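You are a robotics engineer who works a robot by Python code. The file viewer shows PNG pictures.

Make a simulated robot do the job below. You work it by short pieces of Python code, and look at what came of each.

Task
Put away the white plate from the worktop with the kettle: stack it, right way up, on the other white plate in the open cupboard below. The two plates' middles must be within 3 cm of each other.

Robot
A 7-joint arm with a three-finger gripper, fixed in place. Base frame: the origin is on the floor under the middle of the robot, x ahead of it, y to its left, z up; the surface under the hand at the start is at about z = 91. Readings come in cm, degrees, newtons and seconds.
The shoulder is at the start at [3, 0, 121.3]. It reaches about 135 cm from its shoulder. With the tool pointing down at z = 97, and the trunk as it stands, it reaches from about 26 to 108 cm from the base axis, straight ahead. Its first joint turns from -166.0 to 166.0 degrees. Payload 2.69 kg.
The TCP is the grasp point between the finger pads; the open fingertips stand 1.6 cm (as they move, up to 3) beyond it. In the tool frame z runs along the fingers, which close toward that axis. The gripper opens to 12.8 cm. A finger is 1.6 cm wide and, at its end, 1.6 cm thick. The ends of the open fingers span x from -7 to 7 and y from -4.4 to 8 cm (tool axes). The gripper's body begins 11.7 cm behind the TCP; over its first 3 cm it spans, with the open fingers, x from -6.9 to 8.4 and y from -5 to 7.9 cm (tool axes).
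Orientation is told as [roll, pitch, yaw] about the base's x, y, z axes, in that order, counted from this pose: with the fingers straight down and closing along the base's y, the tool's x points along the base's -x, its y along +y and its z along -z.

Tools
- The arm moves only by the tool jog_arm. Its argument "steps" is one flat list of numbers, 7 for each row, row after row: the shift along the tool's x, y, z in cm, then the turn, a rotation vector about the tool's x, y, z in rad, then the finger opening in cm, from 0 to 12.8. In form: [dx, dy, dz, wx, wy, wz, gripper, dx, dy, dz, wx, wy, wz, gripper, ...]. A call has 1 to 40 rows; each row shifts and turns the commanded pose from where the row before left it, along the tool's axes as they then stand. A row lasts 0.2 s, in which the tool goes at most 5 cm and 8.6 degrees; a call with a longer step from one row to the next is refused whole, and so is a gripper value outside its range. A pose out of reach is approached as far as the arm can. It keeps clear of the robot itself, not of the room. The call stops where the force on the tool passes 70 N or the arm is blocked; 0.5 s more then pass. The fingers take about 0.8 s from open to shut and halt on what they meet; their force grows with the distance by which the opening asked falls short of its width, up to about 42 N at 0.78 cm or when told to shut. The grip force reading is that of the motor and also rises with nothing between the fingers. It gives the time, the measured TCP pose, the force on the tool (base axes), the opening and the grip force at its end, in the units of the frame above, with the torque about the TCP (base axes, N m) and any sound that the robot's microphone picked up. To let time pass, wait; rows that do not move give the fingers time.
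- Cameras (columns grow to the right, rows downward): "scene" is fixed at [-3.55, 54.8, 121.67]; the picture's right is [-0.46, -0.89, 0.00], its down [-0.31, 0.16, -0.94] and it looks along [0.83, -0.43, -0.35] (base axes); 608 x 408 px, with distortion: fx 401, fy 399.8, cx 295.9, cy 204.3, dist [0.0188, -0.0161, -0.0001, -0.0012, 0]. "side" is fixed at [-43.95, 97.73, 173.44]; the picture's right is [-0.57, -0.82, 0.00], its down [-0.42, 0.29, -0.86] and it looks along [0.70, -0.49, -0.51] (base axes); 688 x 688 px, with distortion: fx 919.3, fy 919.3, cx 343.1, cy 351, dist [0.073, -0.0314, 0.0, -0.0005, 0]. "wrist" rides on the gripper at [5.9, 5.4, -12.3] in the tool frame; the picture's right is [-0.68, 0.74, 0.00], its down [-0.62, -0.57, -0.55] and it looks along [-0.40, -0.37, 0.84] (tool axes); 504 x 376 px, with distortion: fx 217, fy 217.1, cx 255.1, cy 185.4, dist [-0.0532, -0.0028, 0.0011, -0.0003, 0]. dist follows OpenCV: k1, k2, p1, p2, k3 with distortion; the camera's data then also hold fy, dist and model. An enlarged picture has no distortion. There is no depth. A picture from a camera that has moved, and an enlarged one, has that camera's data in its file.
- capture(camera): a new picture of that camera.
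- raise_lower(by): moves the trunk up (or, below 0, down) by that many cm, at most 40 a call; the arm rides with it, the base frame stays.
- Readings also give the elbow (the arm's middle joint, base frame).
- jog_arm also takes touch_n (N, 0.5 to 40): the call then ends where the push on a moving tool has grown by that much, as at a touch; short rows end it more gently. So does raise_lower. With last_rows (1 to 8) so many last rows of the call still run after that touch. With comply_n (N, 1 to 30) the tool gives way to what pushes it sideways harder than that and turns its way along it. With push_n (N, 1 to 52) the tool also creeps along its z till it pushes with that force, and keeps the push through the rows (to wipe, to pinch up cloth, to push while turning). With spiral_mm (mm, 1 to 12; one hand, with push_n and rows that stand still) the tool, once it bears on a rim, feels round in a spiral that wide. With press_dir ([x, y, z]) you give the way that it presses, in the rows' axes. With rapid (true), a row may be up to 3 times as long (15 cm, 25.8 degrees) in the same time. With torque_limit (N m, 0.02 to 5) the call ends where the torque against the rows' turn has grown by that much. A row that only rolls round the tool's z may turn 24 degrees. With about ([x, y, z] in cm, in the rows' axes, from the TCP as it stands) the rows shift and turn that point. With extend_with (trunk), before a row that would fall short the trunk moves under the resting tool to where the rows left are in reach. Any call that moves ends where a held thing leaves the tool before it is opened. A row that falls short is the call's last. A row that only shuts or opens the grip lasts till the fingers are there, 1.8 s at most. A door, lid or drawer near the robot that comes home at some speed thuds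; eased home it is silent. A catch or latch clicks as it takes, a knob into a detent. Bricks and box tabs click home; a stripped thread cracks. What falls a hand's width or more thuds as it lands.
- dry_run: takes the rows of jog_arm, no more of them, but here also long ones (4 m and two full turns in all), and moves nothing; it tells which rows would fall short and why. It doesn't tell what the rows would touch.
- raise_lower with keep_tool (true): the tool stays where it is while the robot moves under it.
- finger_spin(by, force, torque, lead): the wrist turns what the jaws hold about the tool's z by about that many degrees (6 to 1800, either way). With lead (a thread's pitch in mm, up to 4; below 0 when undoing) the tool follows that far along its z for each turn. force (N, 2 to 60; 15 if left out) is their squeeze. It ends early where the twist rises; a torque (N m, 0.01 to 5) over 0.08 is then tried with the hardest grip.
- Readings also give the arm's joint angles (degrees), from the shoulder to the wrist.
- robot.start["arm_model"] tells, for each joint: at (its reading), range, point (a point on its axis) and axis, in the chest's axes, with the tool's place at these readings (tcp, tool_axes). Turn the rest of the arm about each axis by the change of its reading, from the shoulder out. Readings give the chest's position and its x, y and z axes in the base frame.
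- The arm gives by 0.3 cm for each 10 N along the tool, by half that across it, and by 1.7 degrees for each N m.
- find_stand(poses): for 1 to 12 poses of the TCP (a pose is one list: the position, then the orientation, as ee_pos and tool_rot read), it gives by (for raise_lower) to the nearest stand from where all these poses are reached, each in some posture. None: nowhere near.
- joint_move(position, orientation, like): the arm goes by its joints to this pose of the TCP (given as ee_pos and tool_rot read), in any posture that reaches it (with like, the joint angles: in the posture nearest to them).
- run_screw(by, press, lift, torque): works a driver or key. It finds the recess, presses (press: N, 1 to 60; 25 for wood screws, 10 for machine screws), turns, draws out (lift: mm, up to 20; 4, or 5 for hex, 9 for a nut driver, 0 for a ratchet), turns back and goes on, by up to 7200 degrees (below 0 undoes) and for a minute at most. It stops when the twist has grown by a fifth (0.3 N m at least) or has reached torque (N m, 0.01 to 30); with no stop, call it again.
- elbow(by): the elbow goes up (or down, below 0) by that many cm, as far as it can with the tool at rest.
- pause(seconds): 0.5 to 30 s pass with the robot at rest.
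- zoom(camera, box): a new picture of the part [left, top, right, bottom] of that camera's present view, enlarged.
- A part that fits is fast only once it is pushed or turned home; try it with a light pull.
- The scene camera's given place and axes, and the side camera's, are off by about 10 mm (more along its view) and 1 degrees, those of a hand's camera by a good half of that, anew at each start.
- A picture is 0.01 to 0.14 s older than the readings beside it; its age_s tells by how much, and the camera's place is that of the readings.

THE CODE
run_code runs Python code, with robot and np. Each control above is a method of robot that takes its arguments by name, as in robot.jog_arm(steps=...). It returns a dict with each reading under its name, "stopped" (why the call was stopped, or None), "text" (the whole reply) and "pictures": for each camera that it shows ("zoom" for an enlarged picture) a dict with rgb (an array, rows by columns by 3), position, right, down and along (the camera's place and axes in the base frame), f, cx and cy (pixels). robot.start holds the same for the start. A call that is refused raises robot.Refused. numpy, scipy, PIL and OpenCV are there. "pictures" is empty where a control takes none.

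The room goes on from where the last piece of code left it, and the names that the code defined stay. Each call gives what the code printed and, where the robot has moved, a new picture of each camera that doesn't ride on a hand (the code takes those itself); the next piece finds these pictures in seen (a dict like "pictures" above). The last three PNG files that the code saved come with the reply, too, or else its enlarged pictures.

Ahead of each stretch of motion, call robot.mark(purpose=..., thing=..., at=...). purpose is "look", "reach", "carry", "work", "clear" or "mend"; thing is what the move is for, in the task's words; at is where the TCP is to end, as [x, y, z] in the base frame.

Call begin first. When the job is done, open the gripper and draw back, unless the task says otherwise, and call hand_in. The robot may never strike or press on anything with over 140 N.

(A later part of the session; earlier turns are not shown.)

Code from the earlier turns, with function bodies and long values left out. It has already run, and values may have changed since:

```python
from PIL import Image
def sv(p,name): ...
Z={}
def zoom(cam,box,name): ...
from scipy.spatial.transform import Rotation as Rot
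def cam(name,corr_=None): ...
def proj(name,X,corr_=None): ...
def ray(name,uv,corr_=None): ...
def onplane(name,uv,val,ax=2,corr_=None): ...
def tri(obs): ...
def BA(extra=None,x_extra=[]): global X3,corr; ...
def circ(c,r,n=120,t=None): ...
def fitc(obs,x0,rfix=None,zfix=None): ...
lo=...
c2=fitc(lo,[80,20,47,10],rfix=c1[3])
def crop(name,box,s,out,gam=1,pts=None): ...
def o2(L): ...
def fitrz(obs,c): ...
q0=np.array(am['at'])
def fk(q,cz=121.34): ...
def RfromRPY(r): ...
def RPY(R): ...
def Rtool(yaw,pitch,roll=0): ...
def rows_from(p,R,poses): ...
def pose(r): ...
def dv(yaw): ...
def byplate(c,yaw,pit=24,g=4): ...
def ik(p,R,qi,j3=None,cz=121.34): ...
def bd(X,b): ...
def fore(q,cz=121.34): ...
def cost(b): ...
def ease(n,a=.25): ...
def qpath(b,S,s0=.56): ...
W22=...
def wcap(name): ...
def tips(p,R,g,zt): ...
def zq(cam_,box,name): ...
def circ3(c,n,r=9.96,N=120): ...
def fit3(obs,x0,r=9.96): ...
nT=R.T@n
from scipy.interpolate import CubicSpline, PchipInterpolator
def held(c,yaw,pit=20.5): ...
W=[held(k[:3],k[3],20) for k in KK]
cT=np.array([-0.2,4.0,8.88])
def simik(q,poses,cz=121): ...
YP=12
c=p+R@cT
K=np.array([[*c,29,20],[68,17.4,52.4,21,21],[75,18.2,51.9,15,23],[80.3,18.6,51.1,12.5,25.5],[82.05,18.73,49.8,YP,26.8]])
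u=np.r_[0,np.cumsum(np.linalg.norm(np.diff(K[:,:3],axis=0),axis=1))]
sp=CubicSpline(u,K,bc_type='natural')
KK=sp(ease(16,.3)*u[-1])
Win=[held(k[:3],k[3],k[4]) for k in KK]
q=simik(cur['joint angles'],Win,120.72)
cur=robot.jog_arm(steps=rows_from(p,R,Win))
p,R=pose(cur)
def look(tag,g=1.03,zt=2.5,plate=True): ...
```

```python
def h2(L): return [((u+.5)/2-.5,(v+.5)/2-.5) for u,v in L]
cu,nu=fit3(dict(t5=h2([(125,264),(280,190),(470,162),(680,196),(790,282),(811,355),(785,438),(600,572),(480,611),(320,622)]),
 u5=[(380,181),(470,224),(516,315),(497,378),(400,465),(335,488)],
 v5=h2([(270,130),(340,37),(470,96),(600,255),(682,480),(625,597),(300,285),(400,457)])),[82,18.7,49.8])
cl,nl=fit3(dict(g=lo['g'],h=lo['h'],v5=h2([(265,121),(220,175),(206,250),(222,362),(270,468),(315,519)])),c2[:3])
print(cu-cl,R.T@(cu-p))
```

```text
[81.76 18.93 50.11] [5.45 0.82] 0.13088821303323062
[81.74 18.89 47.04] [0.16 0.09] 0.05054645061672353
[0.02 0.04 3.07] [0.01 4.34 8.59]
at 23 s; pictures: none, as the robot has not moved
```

```python
dz=np.cumsum([.3,.35,.3,.2]+[.1]*9)
Wd=[(p-np.array([0,0,d]),R,0) for d in dz]
cur=robot.jog_arm(steps=rows_from(p,R,Wd),touch_n=1.5); print(cur['text'])
p,R=pose(cur); cT=np.array([0,4.3,8.65])
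look('6',plate=False)
```

```text
t: 25.9
ee_pos: [72.43, 16.92, 48.46]
tool_rot: [63.4, -0.3, -77.9]
ft_force: [0.6, 0.5, -1.6]
ft_torque: [-0.08, 0.27, 0.0]
opening: 1.03
finger_force: 42.5
joint angles: [-14.5, 63.0, 67.4, 50.4, 2.6, -64.2, 89.7]
elbow: [44.39, 10.76, 112.02]
joints allow a turn about the tool's z of: [80.0, -260.0]
trunk travel left (down, up): [-15.5, 19.5]
chest position: [0.1, 0.04, 120.71]
chest axes: [[1.0, 0.0, -0.0002], [0.0, 1.0, -0.0001], [0.0002, 0.0001, 1.0]]
stopped in row 11: the force on the tool changed by as much as was asked; the commanded pose now lies on the row's line, as far along as the tool got
at 26 s; pictures: scene, side, t6.png, u6.png, v6.png
```

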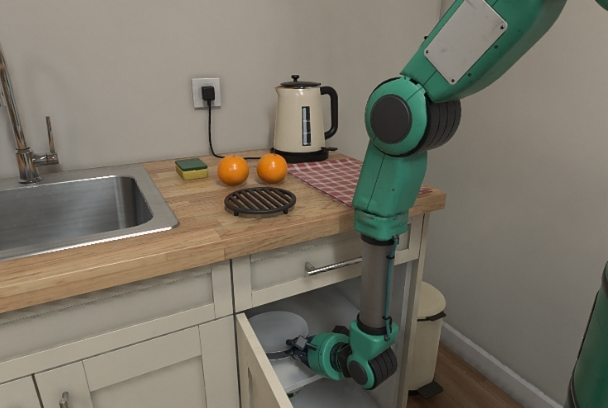

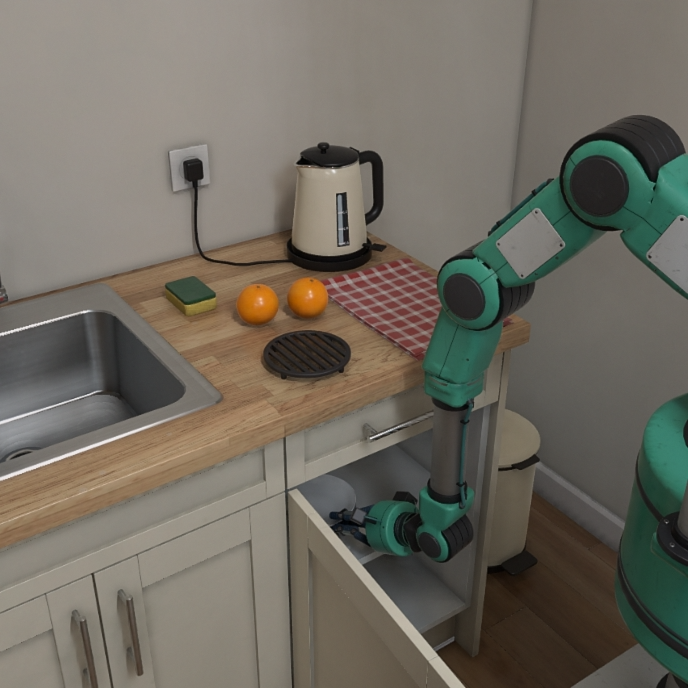

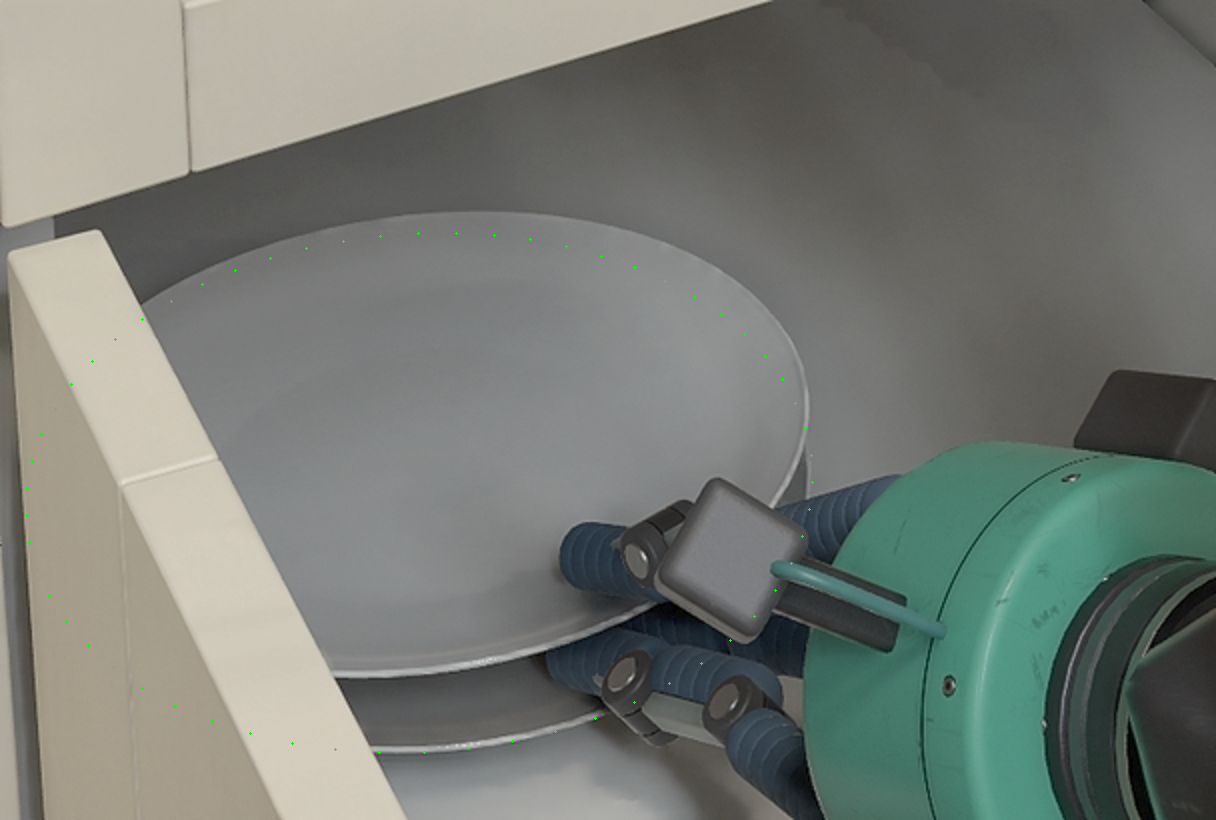

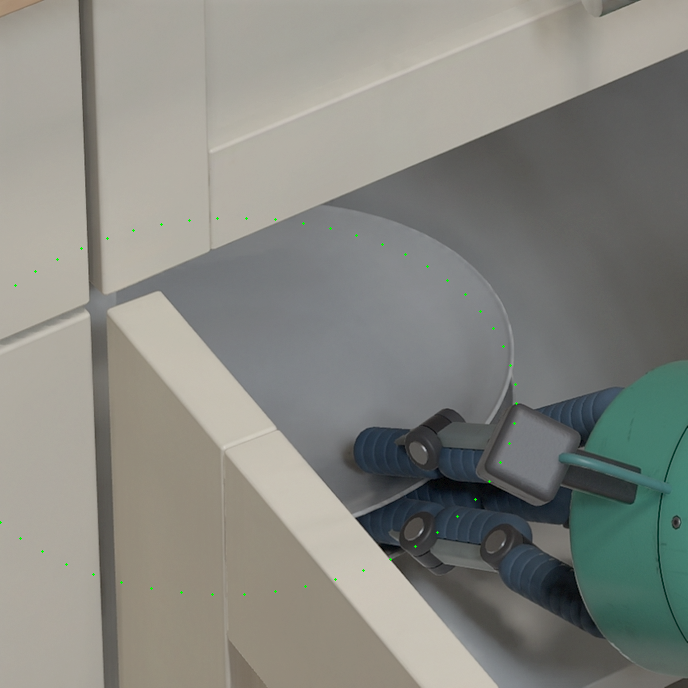

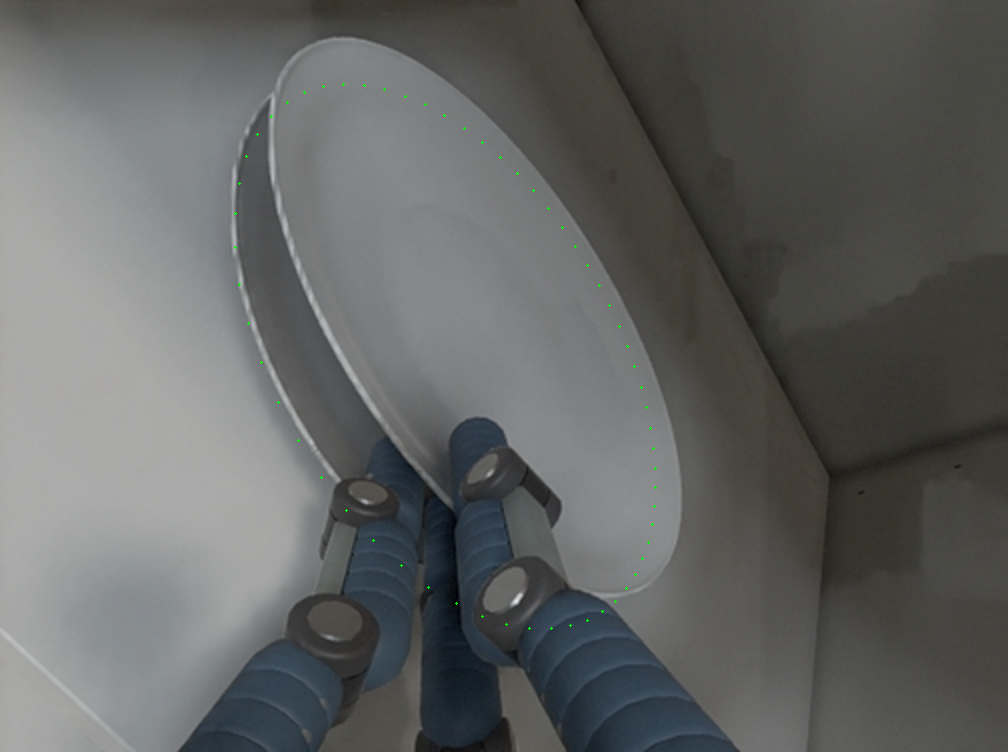

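```python
robot.mark(purpose='clear',thing='white plate',at=[54.0,13.0,53.0])
Wr=[]; G=[1.5,2.1,2.9,3.8,4.7,5.6,6.5,7.4,8.3,9.0]; gprev=1.03
for i,g in enumerate(G):
    gm=(g+gprev)/2; gprev=g; s=(gm-1.03)/8
    Wr.append((p+R@np.array([0,.1+(gm-1.03)/4+.38*s*s,-1.3*s]),R,g))
pe=p+R@np.array([0,.1+2+.38,-1.3])
for d,g in [(.15,9.4),(.45,9.8),(.8,9.8),(1.3,9.8),(2.0,9.8),(2.6,9.8)]:
    Wr.append((pe-d*dv(YP),R,g))
cur=robot.jog_arm(steps=rows_from(p,R,Wr)); print(cur['text'])
p,R=pose(cur); look('7',plate=False)
```

```text
t: 29.6
ee_pos: [69.81, 16.24, 51.32]
tool_rot: [63.2, -0.3, -78.1]
ft_force: [0.0, -0.9, -0.1]
ft_torque: [0.01, 0.02, 0.03]
opening: 9.82
finger_force: 0.0
joint angles: [-14.8, 57.6, 70.4, 55.2, 2.8, -66.4, 89.9]
elbow: [43.7, 10.69, 115.26]
joints allow a turn about the tool's z of: [80.0, -260.0]
trunk travel left (down, up): [-15.5, 19.5]
chest position: [0.1, 0.03, 120.71]
chest axes: [[1.0, 0.0, -0.0002], [0.0, 1.0, 0.0], [0.0002, 0.0, 1.0]]
at 30 s; pictures: scene, side, t7.png, u7.png, v7.png
```

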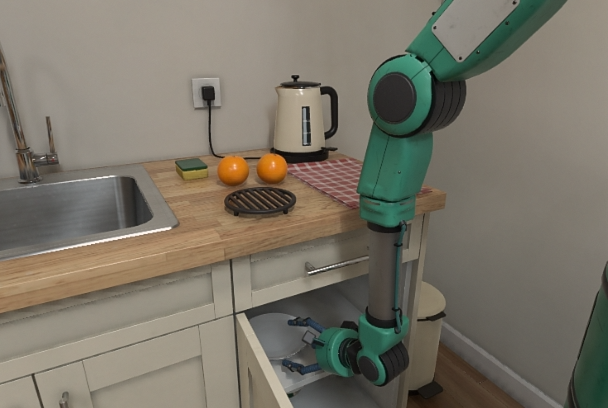

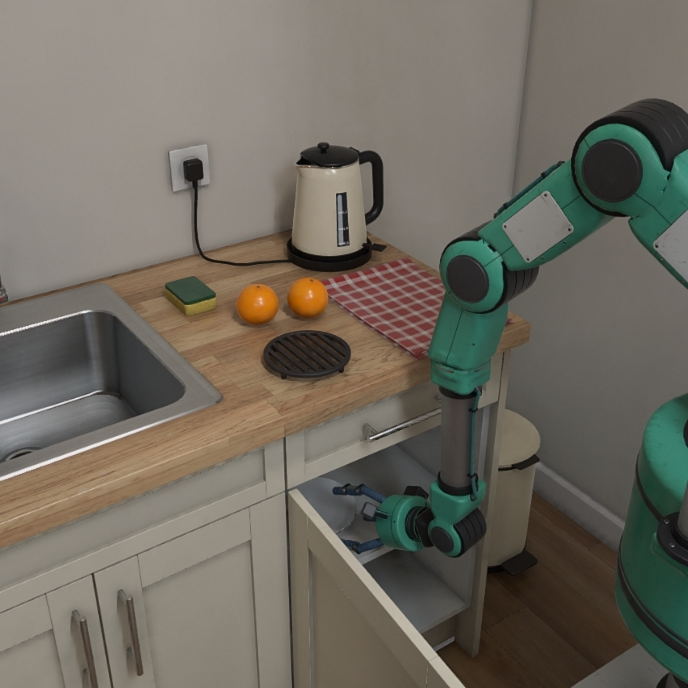

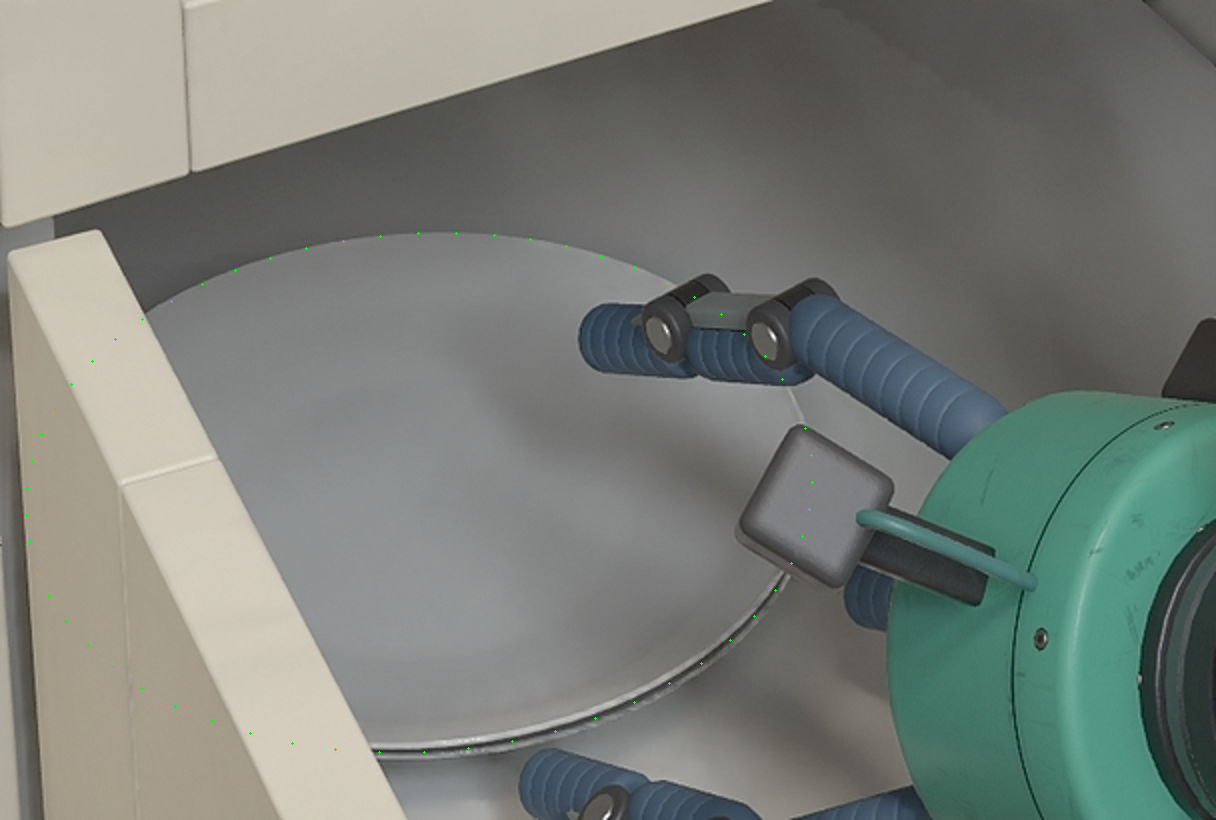

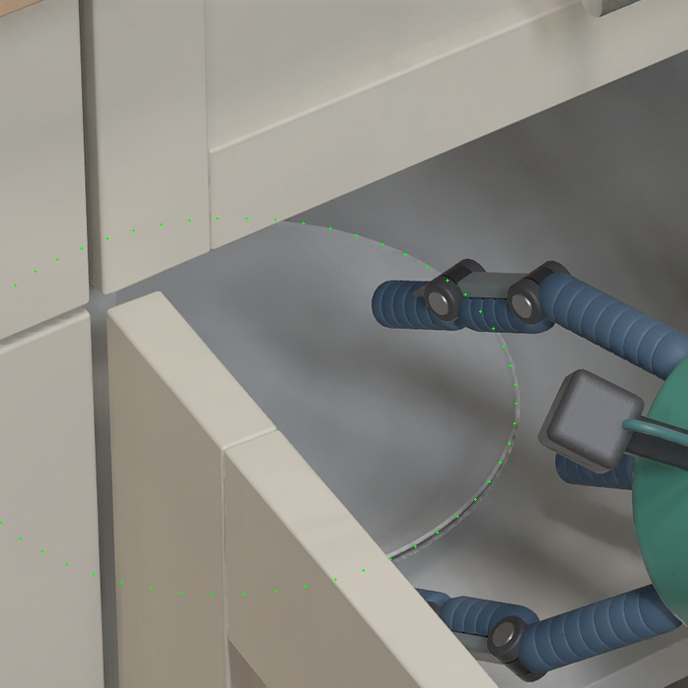

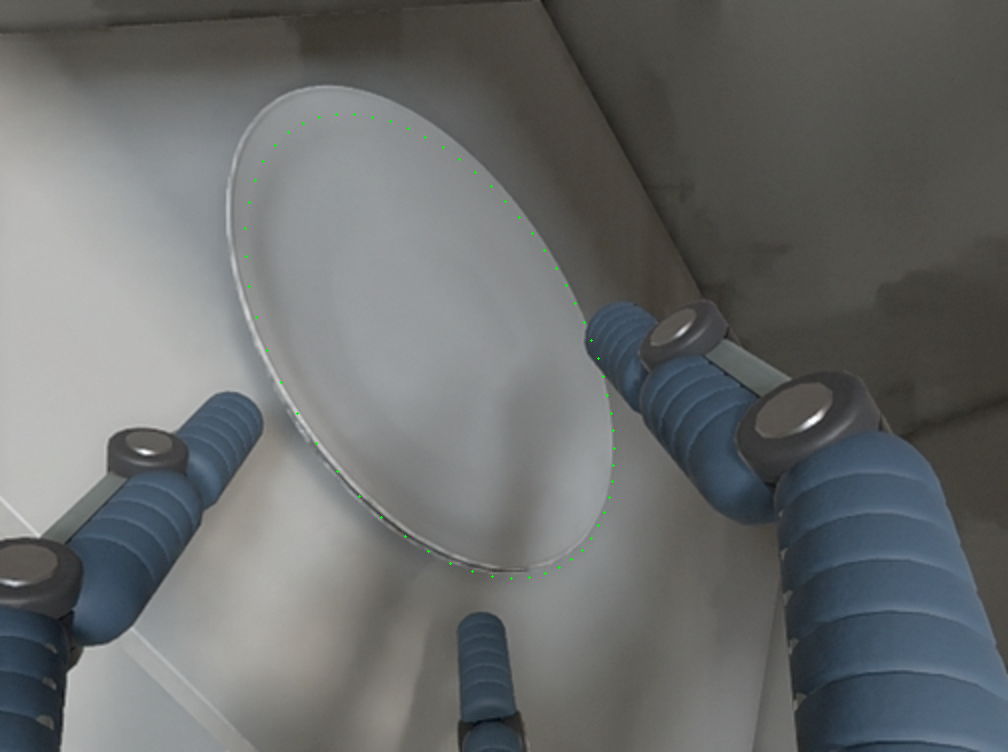

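```python
pe=p-15*dv(YP)+np.array([0,0,2.5])
Wo=[(p+(pe-p)*s,R,float(np.interp(s,[0,.3,.9,1],[9.8,9.8,12.8,12.8]))) for s in ease(9,.35)]
st=rows_from(p,R,Wo); r=robot.dry_run(steps=st); print(r['text'],pe)
if 'every row' in r['text']:
    robot.mark(purpose='clear',thing='white plate',at=[float(x) for x in pe])
    cur=robot.jog_arm(steps=st); print(cur['text']); p,R=pose(cur)
    zq('scene',[235,295,335,365],'t8'); zq('side',[270,440,385,555],'u8'); zq('wrist',[210,40,370,200],'v8')
    for nm in ['t8','u8','v8']:
        h,w=Z[nm]['rgb'].shape[:2]; crop(nm,(0,0,w,h),2 if nm[0]!='u' else 1,nm+'.png',.7)
```

```text
every row is in reach [55.14 13.12 53.82]
t: 31.8
ee_pos: [55.2, 13.1, 53.81]
tool_rot: [63.3, -0.2, -78.1]
ft_force: [0.1, -0.2, 0.3]
ft_torque: [-0.01, 0.01, 0.02]
opening: 12.78
finger_force: 0.1
joint angles: [-16.0, 51.0, 80.7, 64.9, 3.7, -80.0, 91.0]
elbow: [40.41, 10.73, 116.65]
joints allow a turn about the tool's z of: [80.0, -260.0]
trunk travel left (down, up): [-15.5, 19.5]
chest position: [0.06, 0.03, 120.71]
chest axes: [[1.0, 0.0, 0.0001], [0.0, 1.0, 0.0], [-0.0001, 0.0, 1.0]]
at 32 s; pictures: scene, side, t8.png, u8.png, v8.png
```

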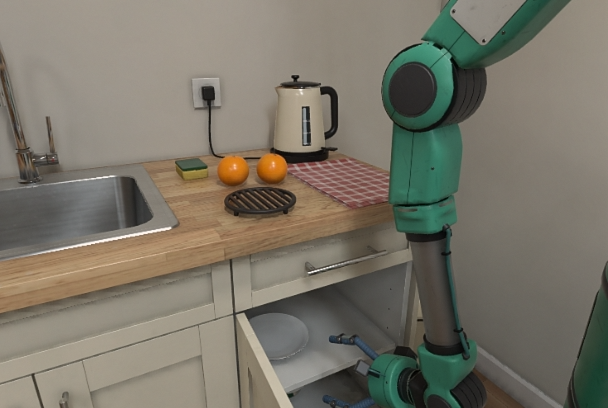

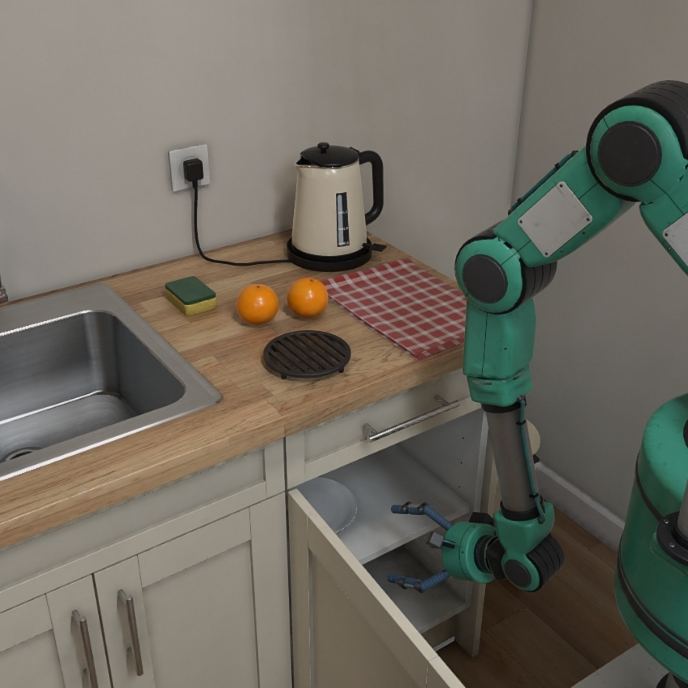

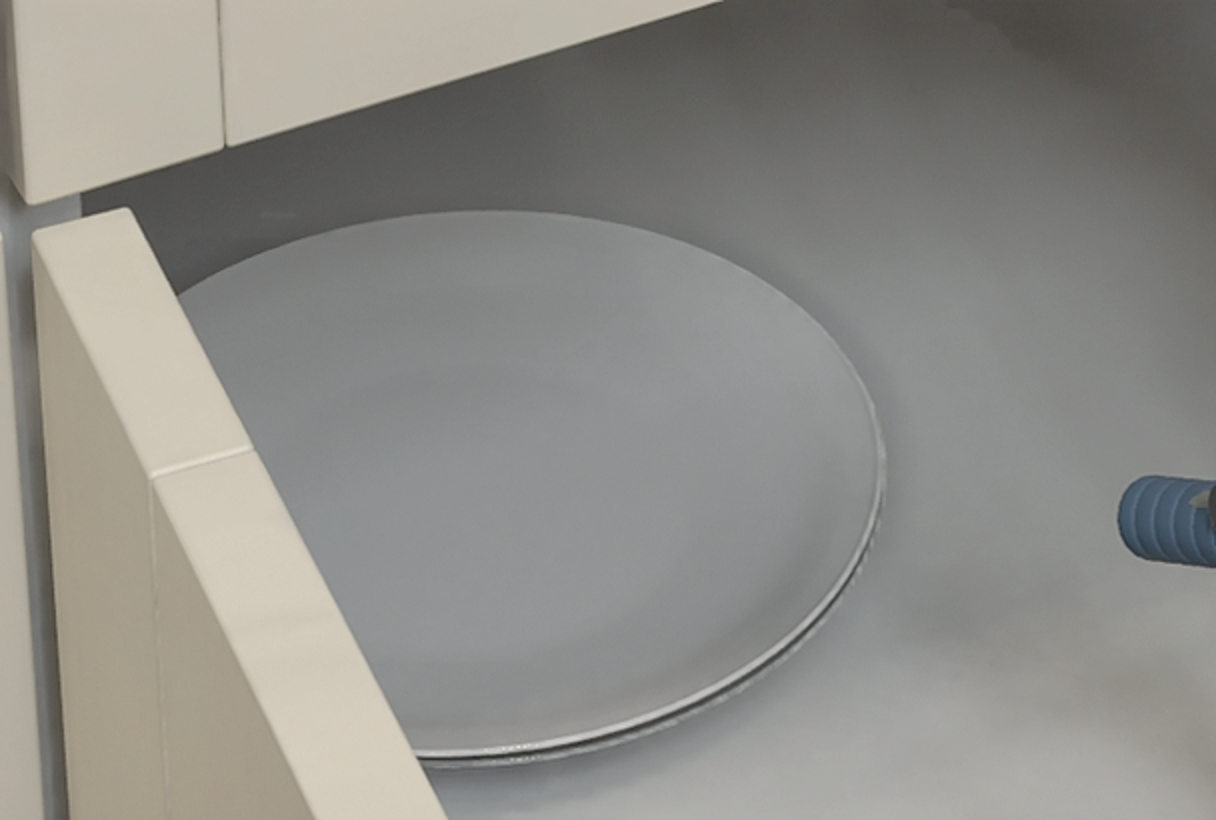

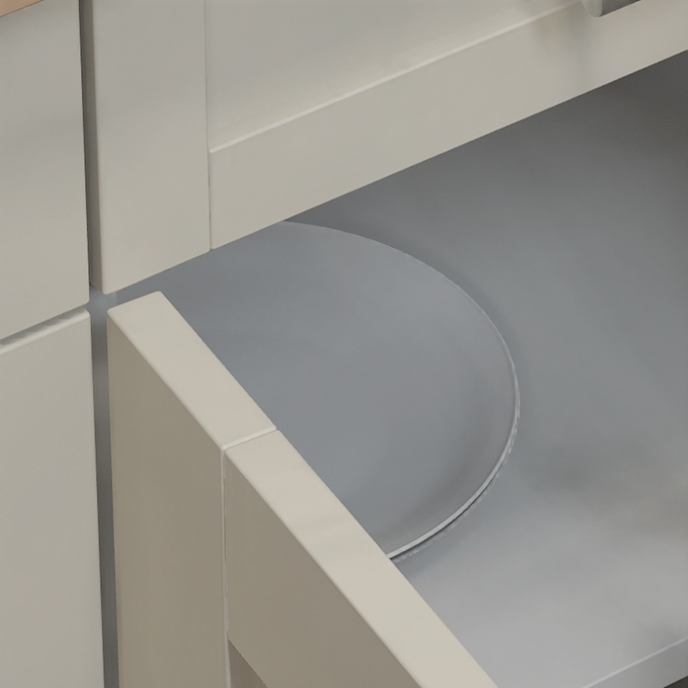

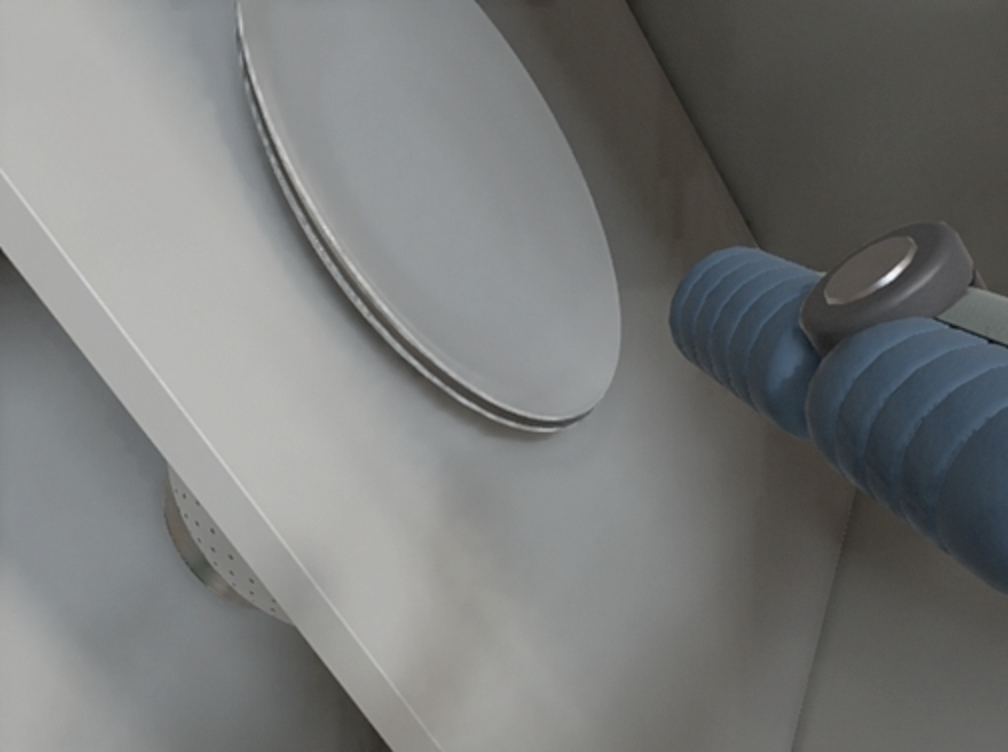

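```python
a=fitc(dict(t8=h2([(180,294),(320,232),(490,210),(680,240),(820,325),(880,470),(820,617),(680,710),(500,756)]),u8=[(290,221),(400,251),(480,306),(516,400),(480,494),(395,556)],v8=h2([(240,20),(280,165),(380,310),(480,398),(550,422),(620,320),(575,160),(480,5)])),c2,rfix=9.97)
b_=fitc(dict(t8=h2([(887,470),(865,565),(790,655),(660,732),(480,768)]),u8=[(519,420),(495,482),(450,528),(400,561)],v8=h2([(242,80),(290,210),(360,312),(460,402),(540,433)])),c2,rfix=9.97)
print('offset',np.linalg.norm(a[:2]-b_[:2]),'dz',a[2]-b_[2],'lower plate moved',np.linalg.norm(b_[:2]-cl[:2]))
```

```text
[81.38 19.16 47.42  9.97] 0.09690919179970556
[81.64 18.86 46.85  9.97] 0.05376494535058524
offset 0.3908751466707043 dz 0.5726703295533611 lower plate moved 0.1003698267431429
at 32 s; pictures: none, as the robot has not moved
```

Request:
hand_in()

```text
Handed in.
```

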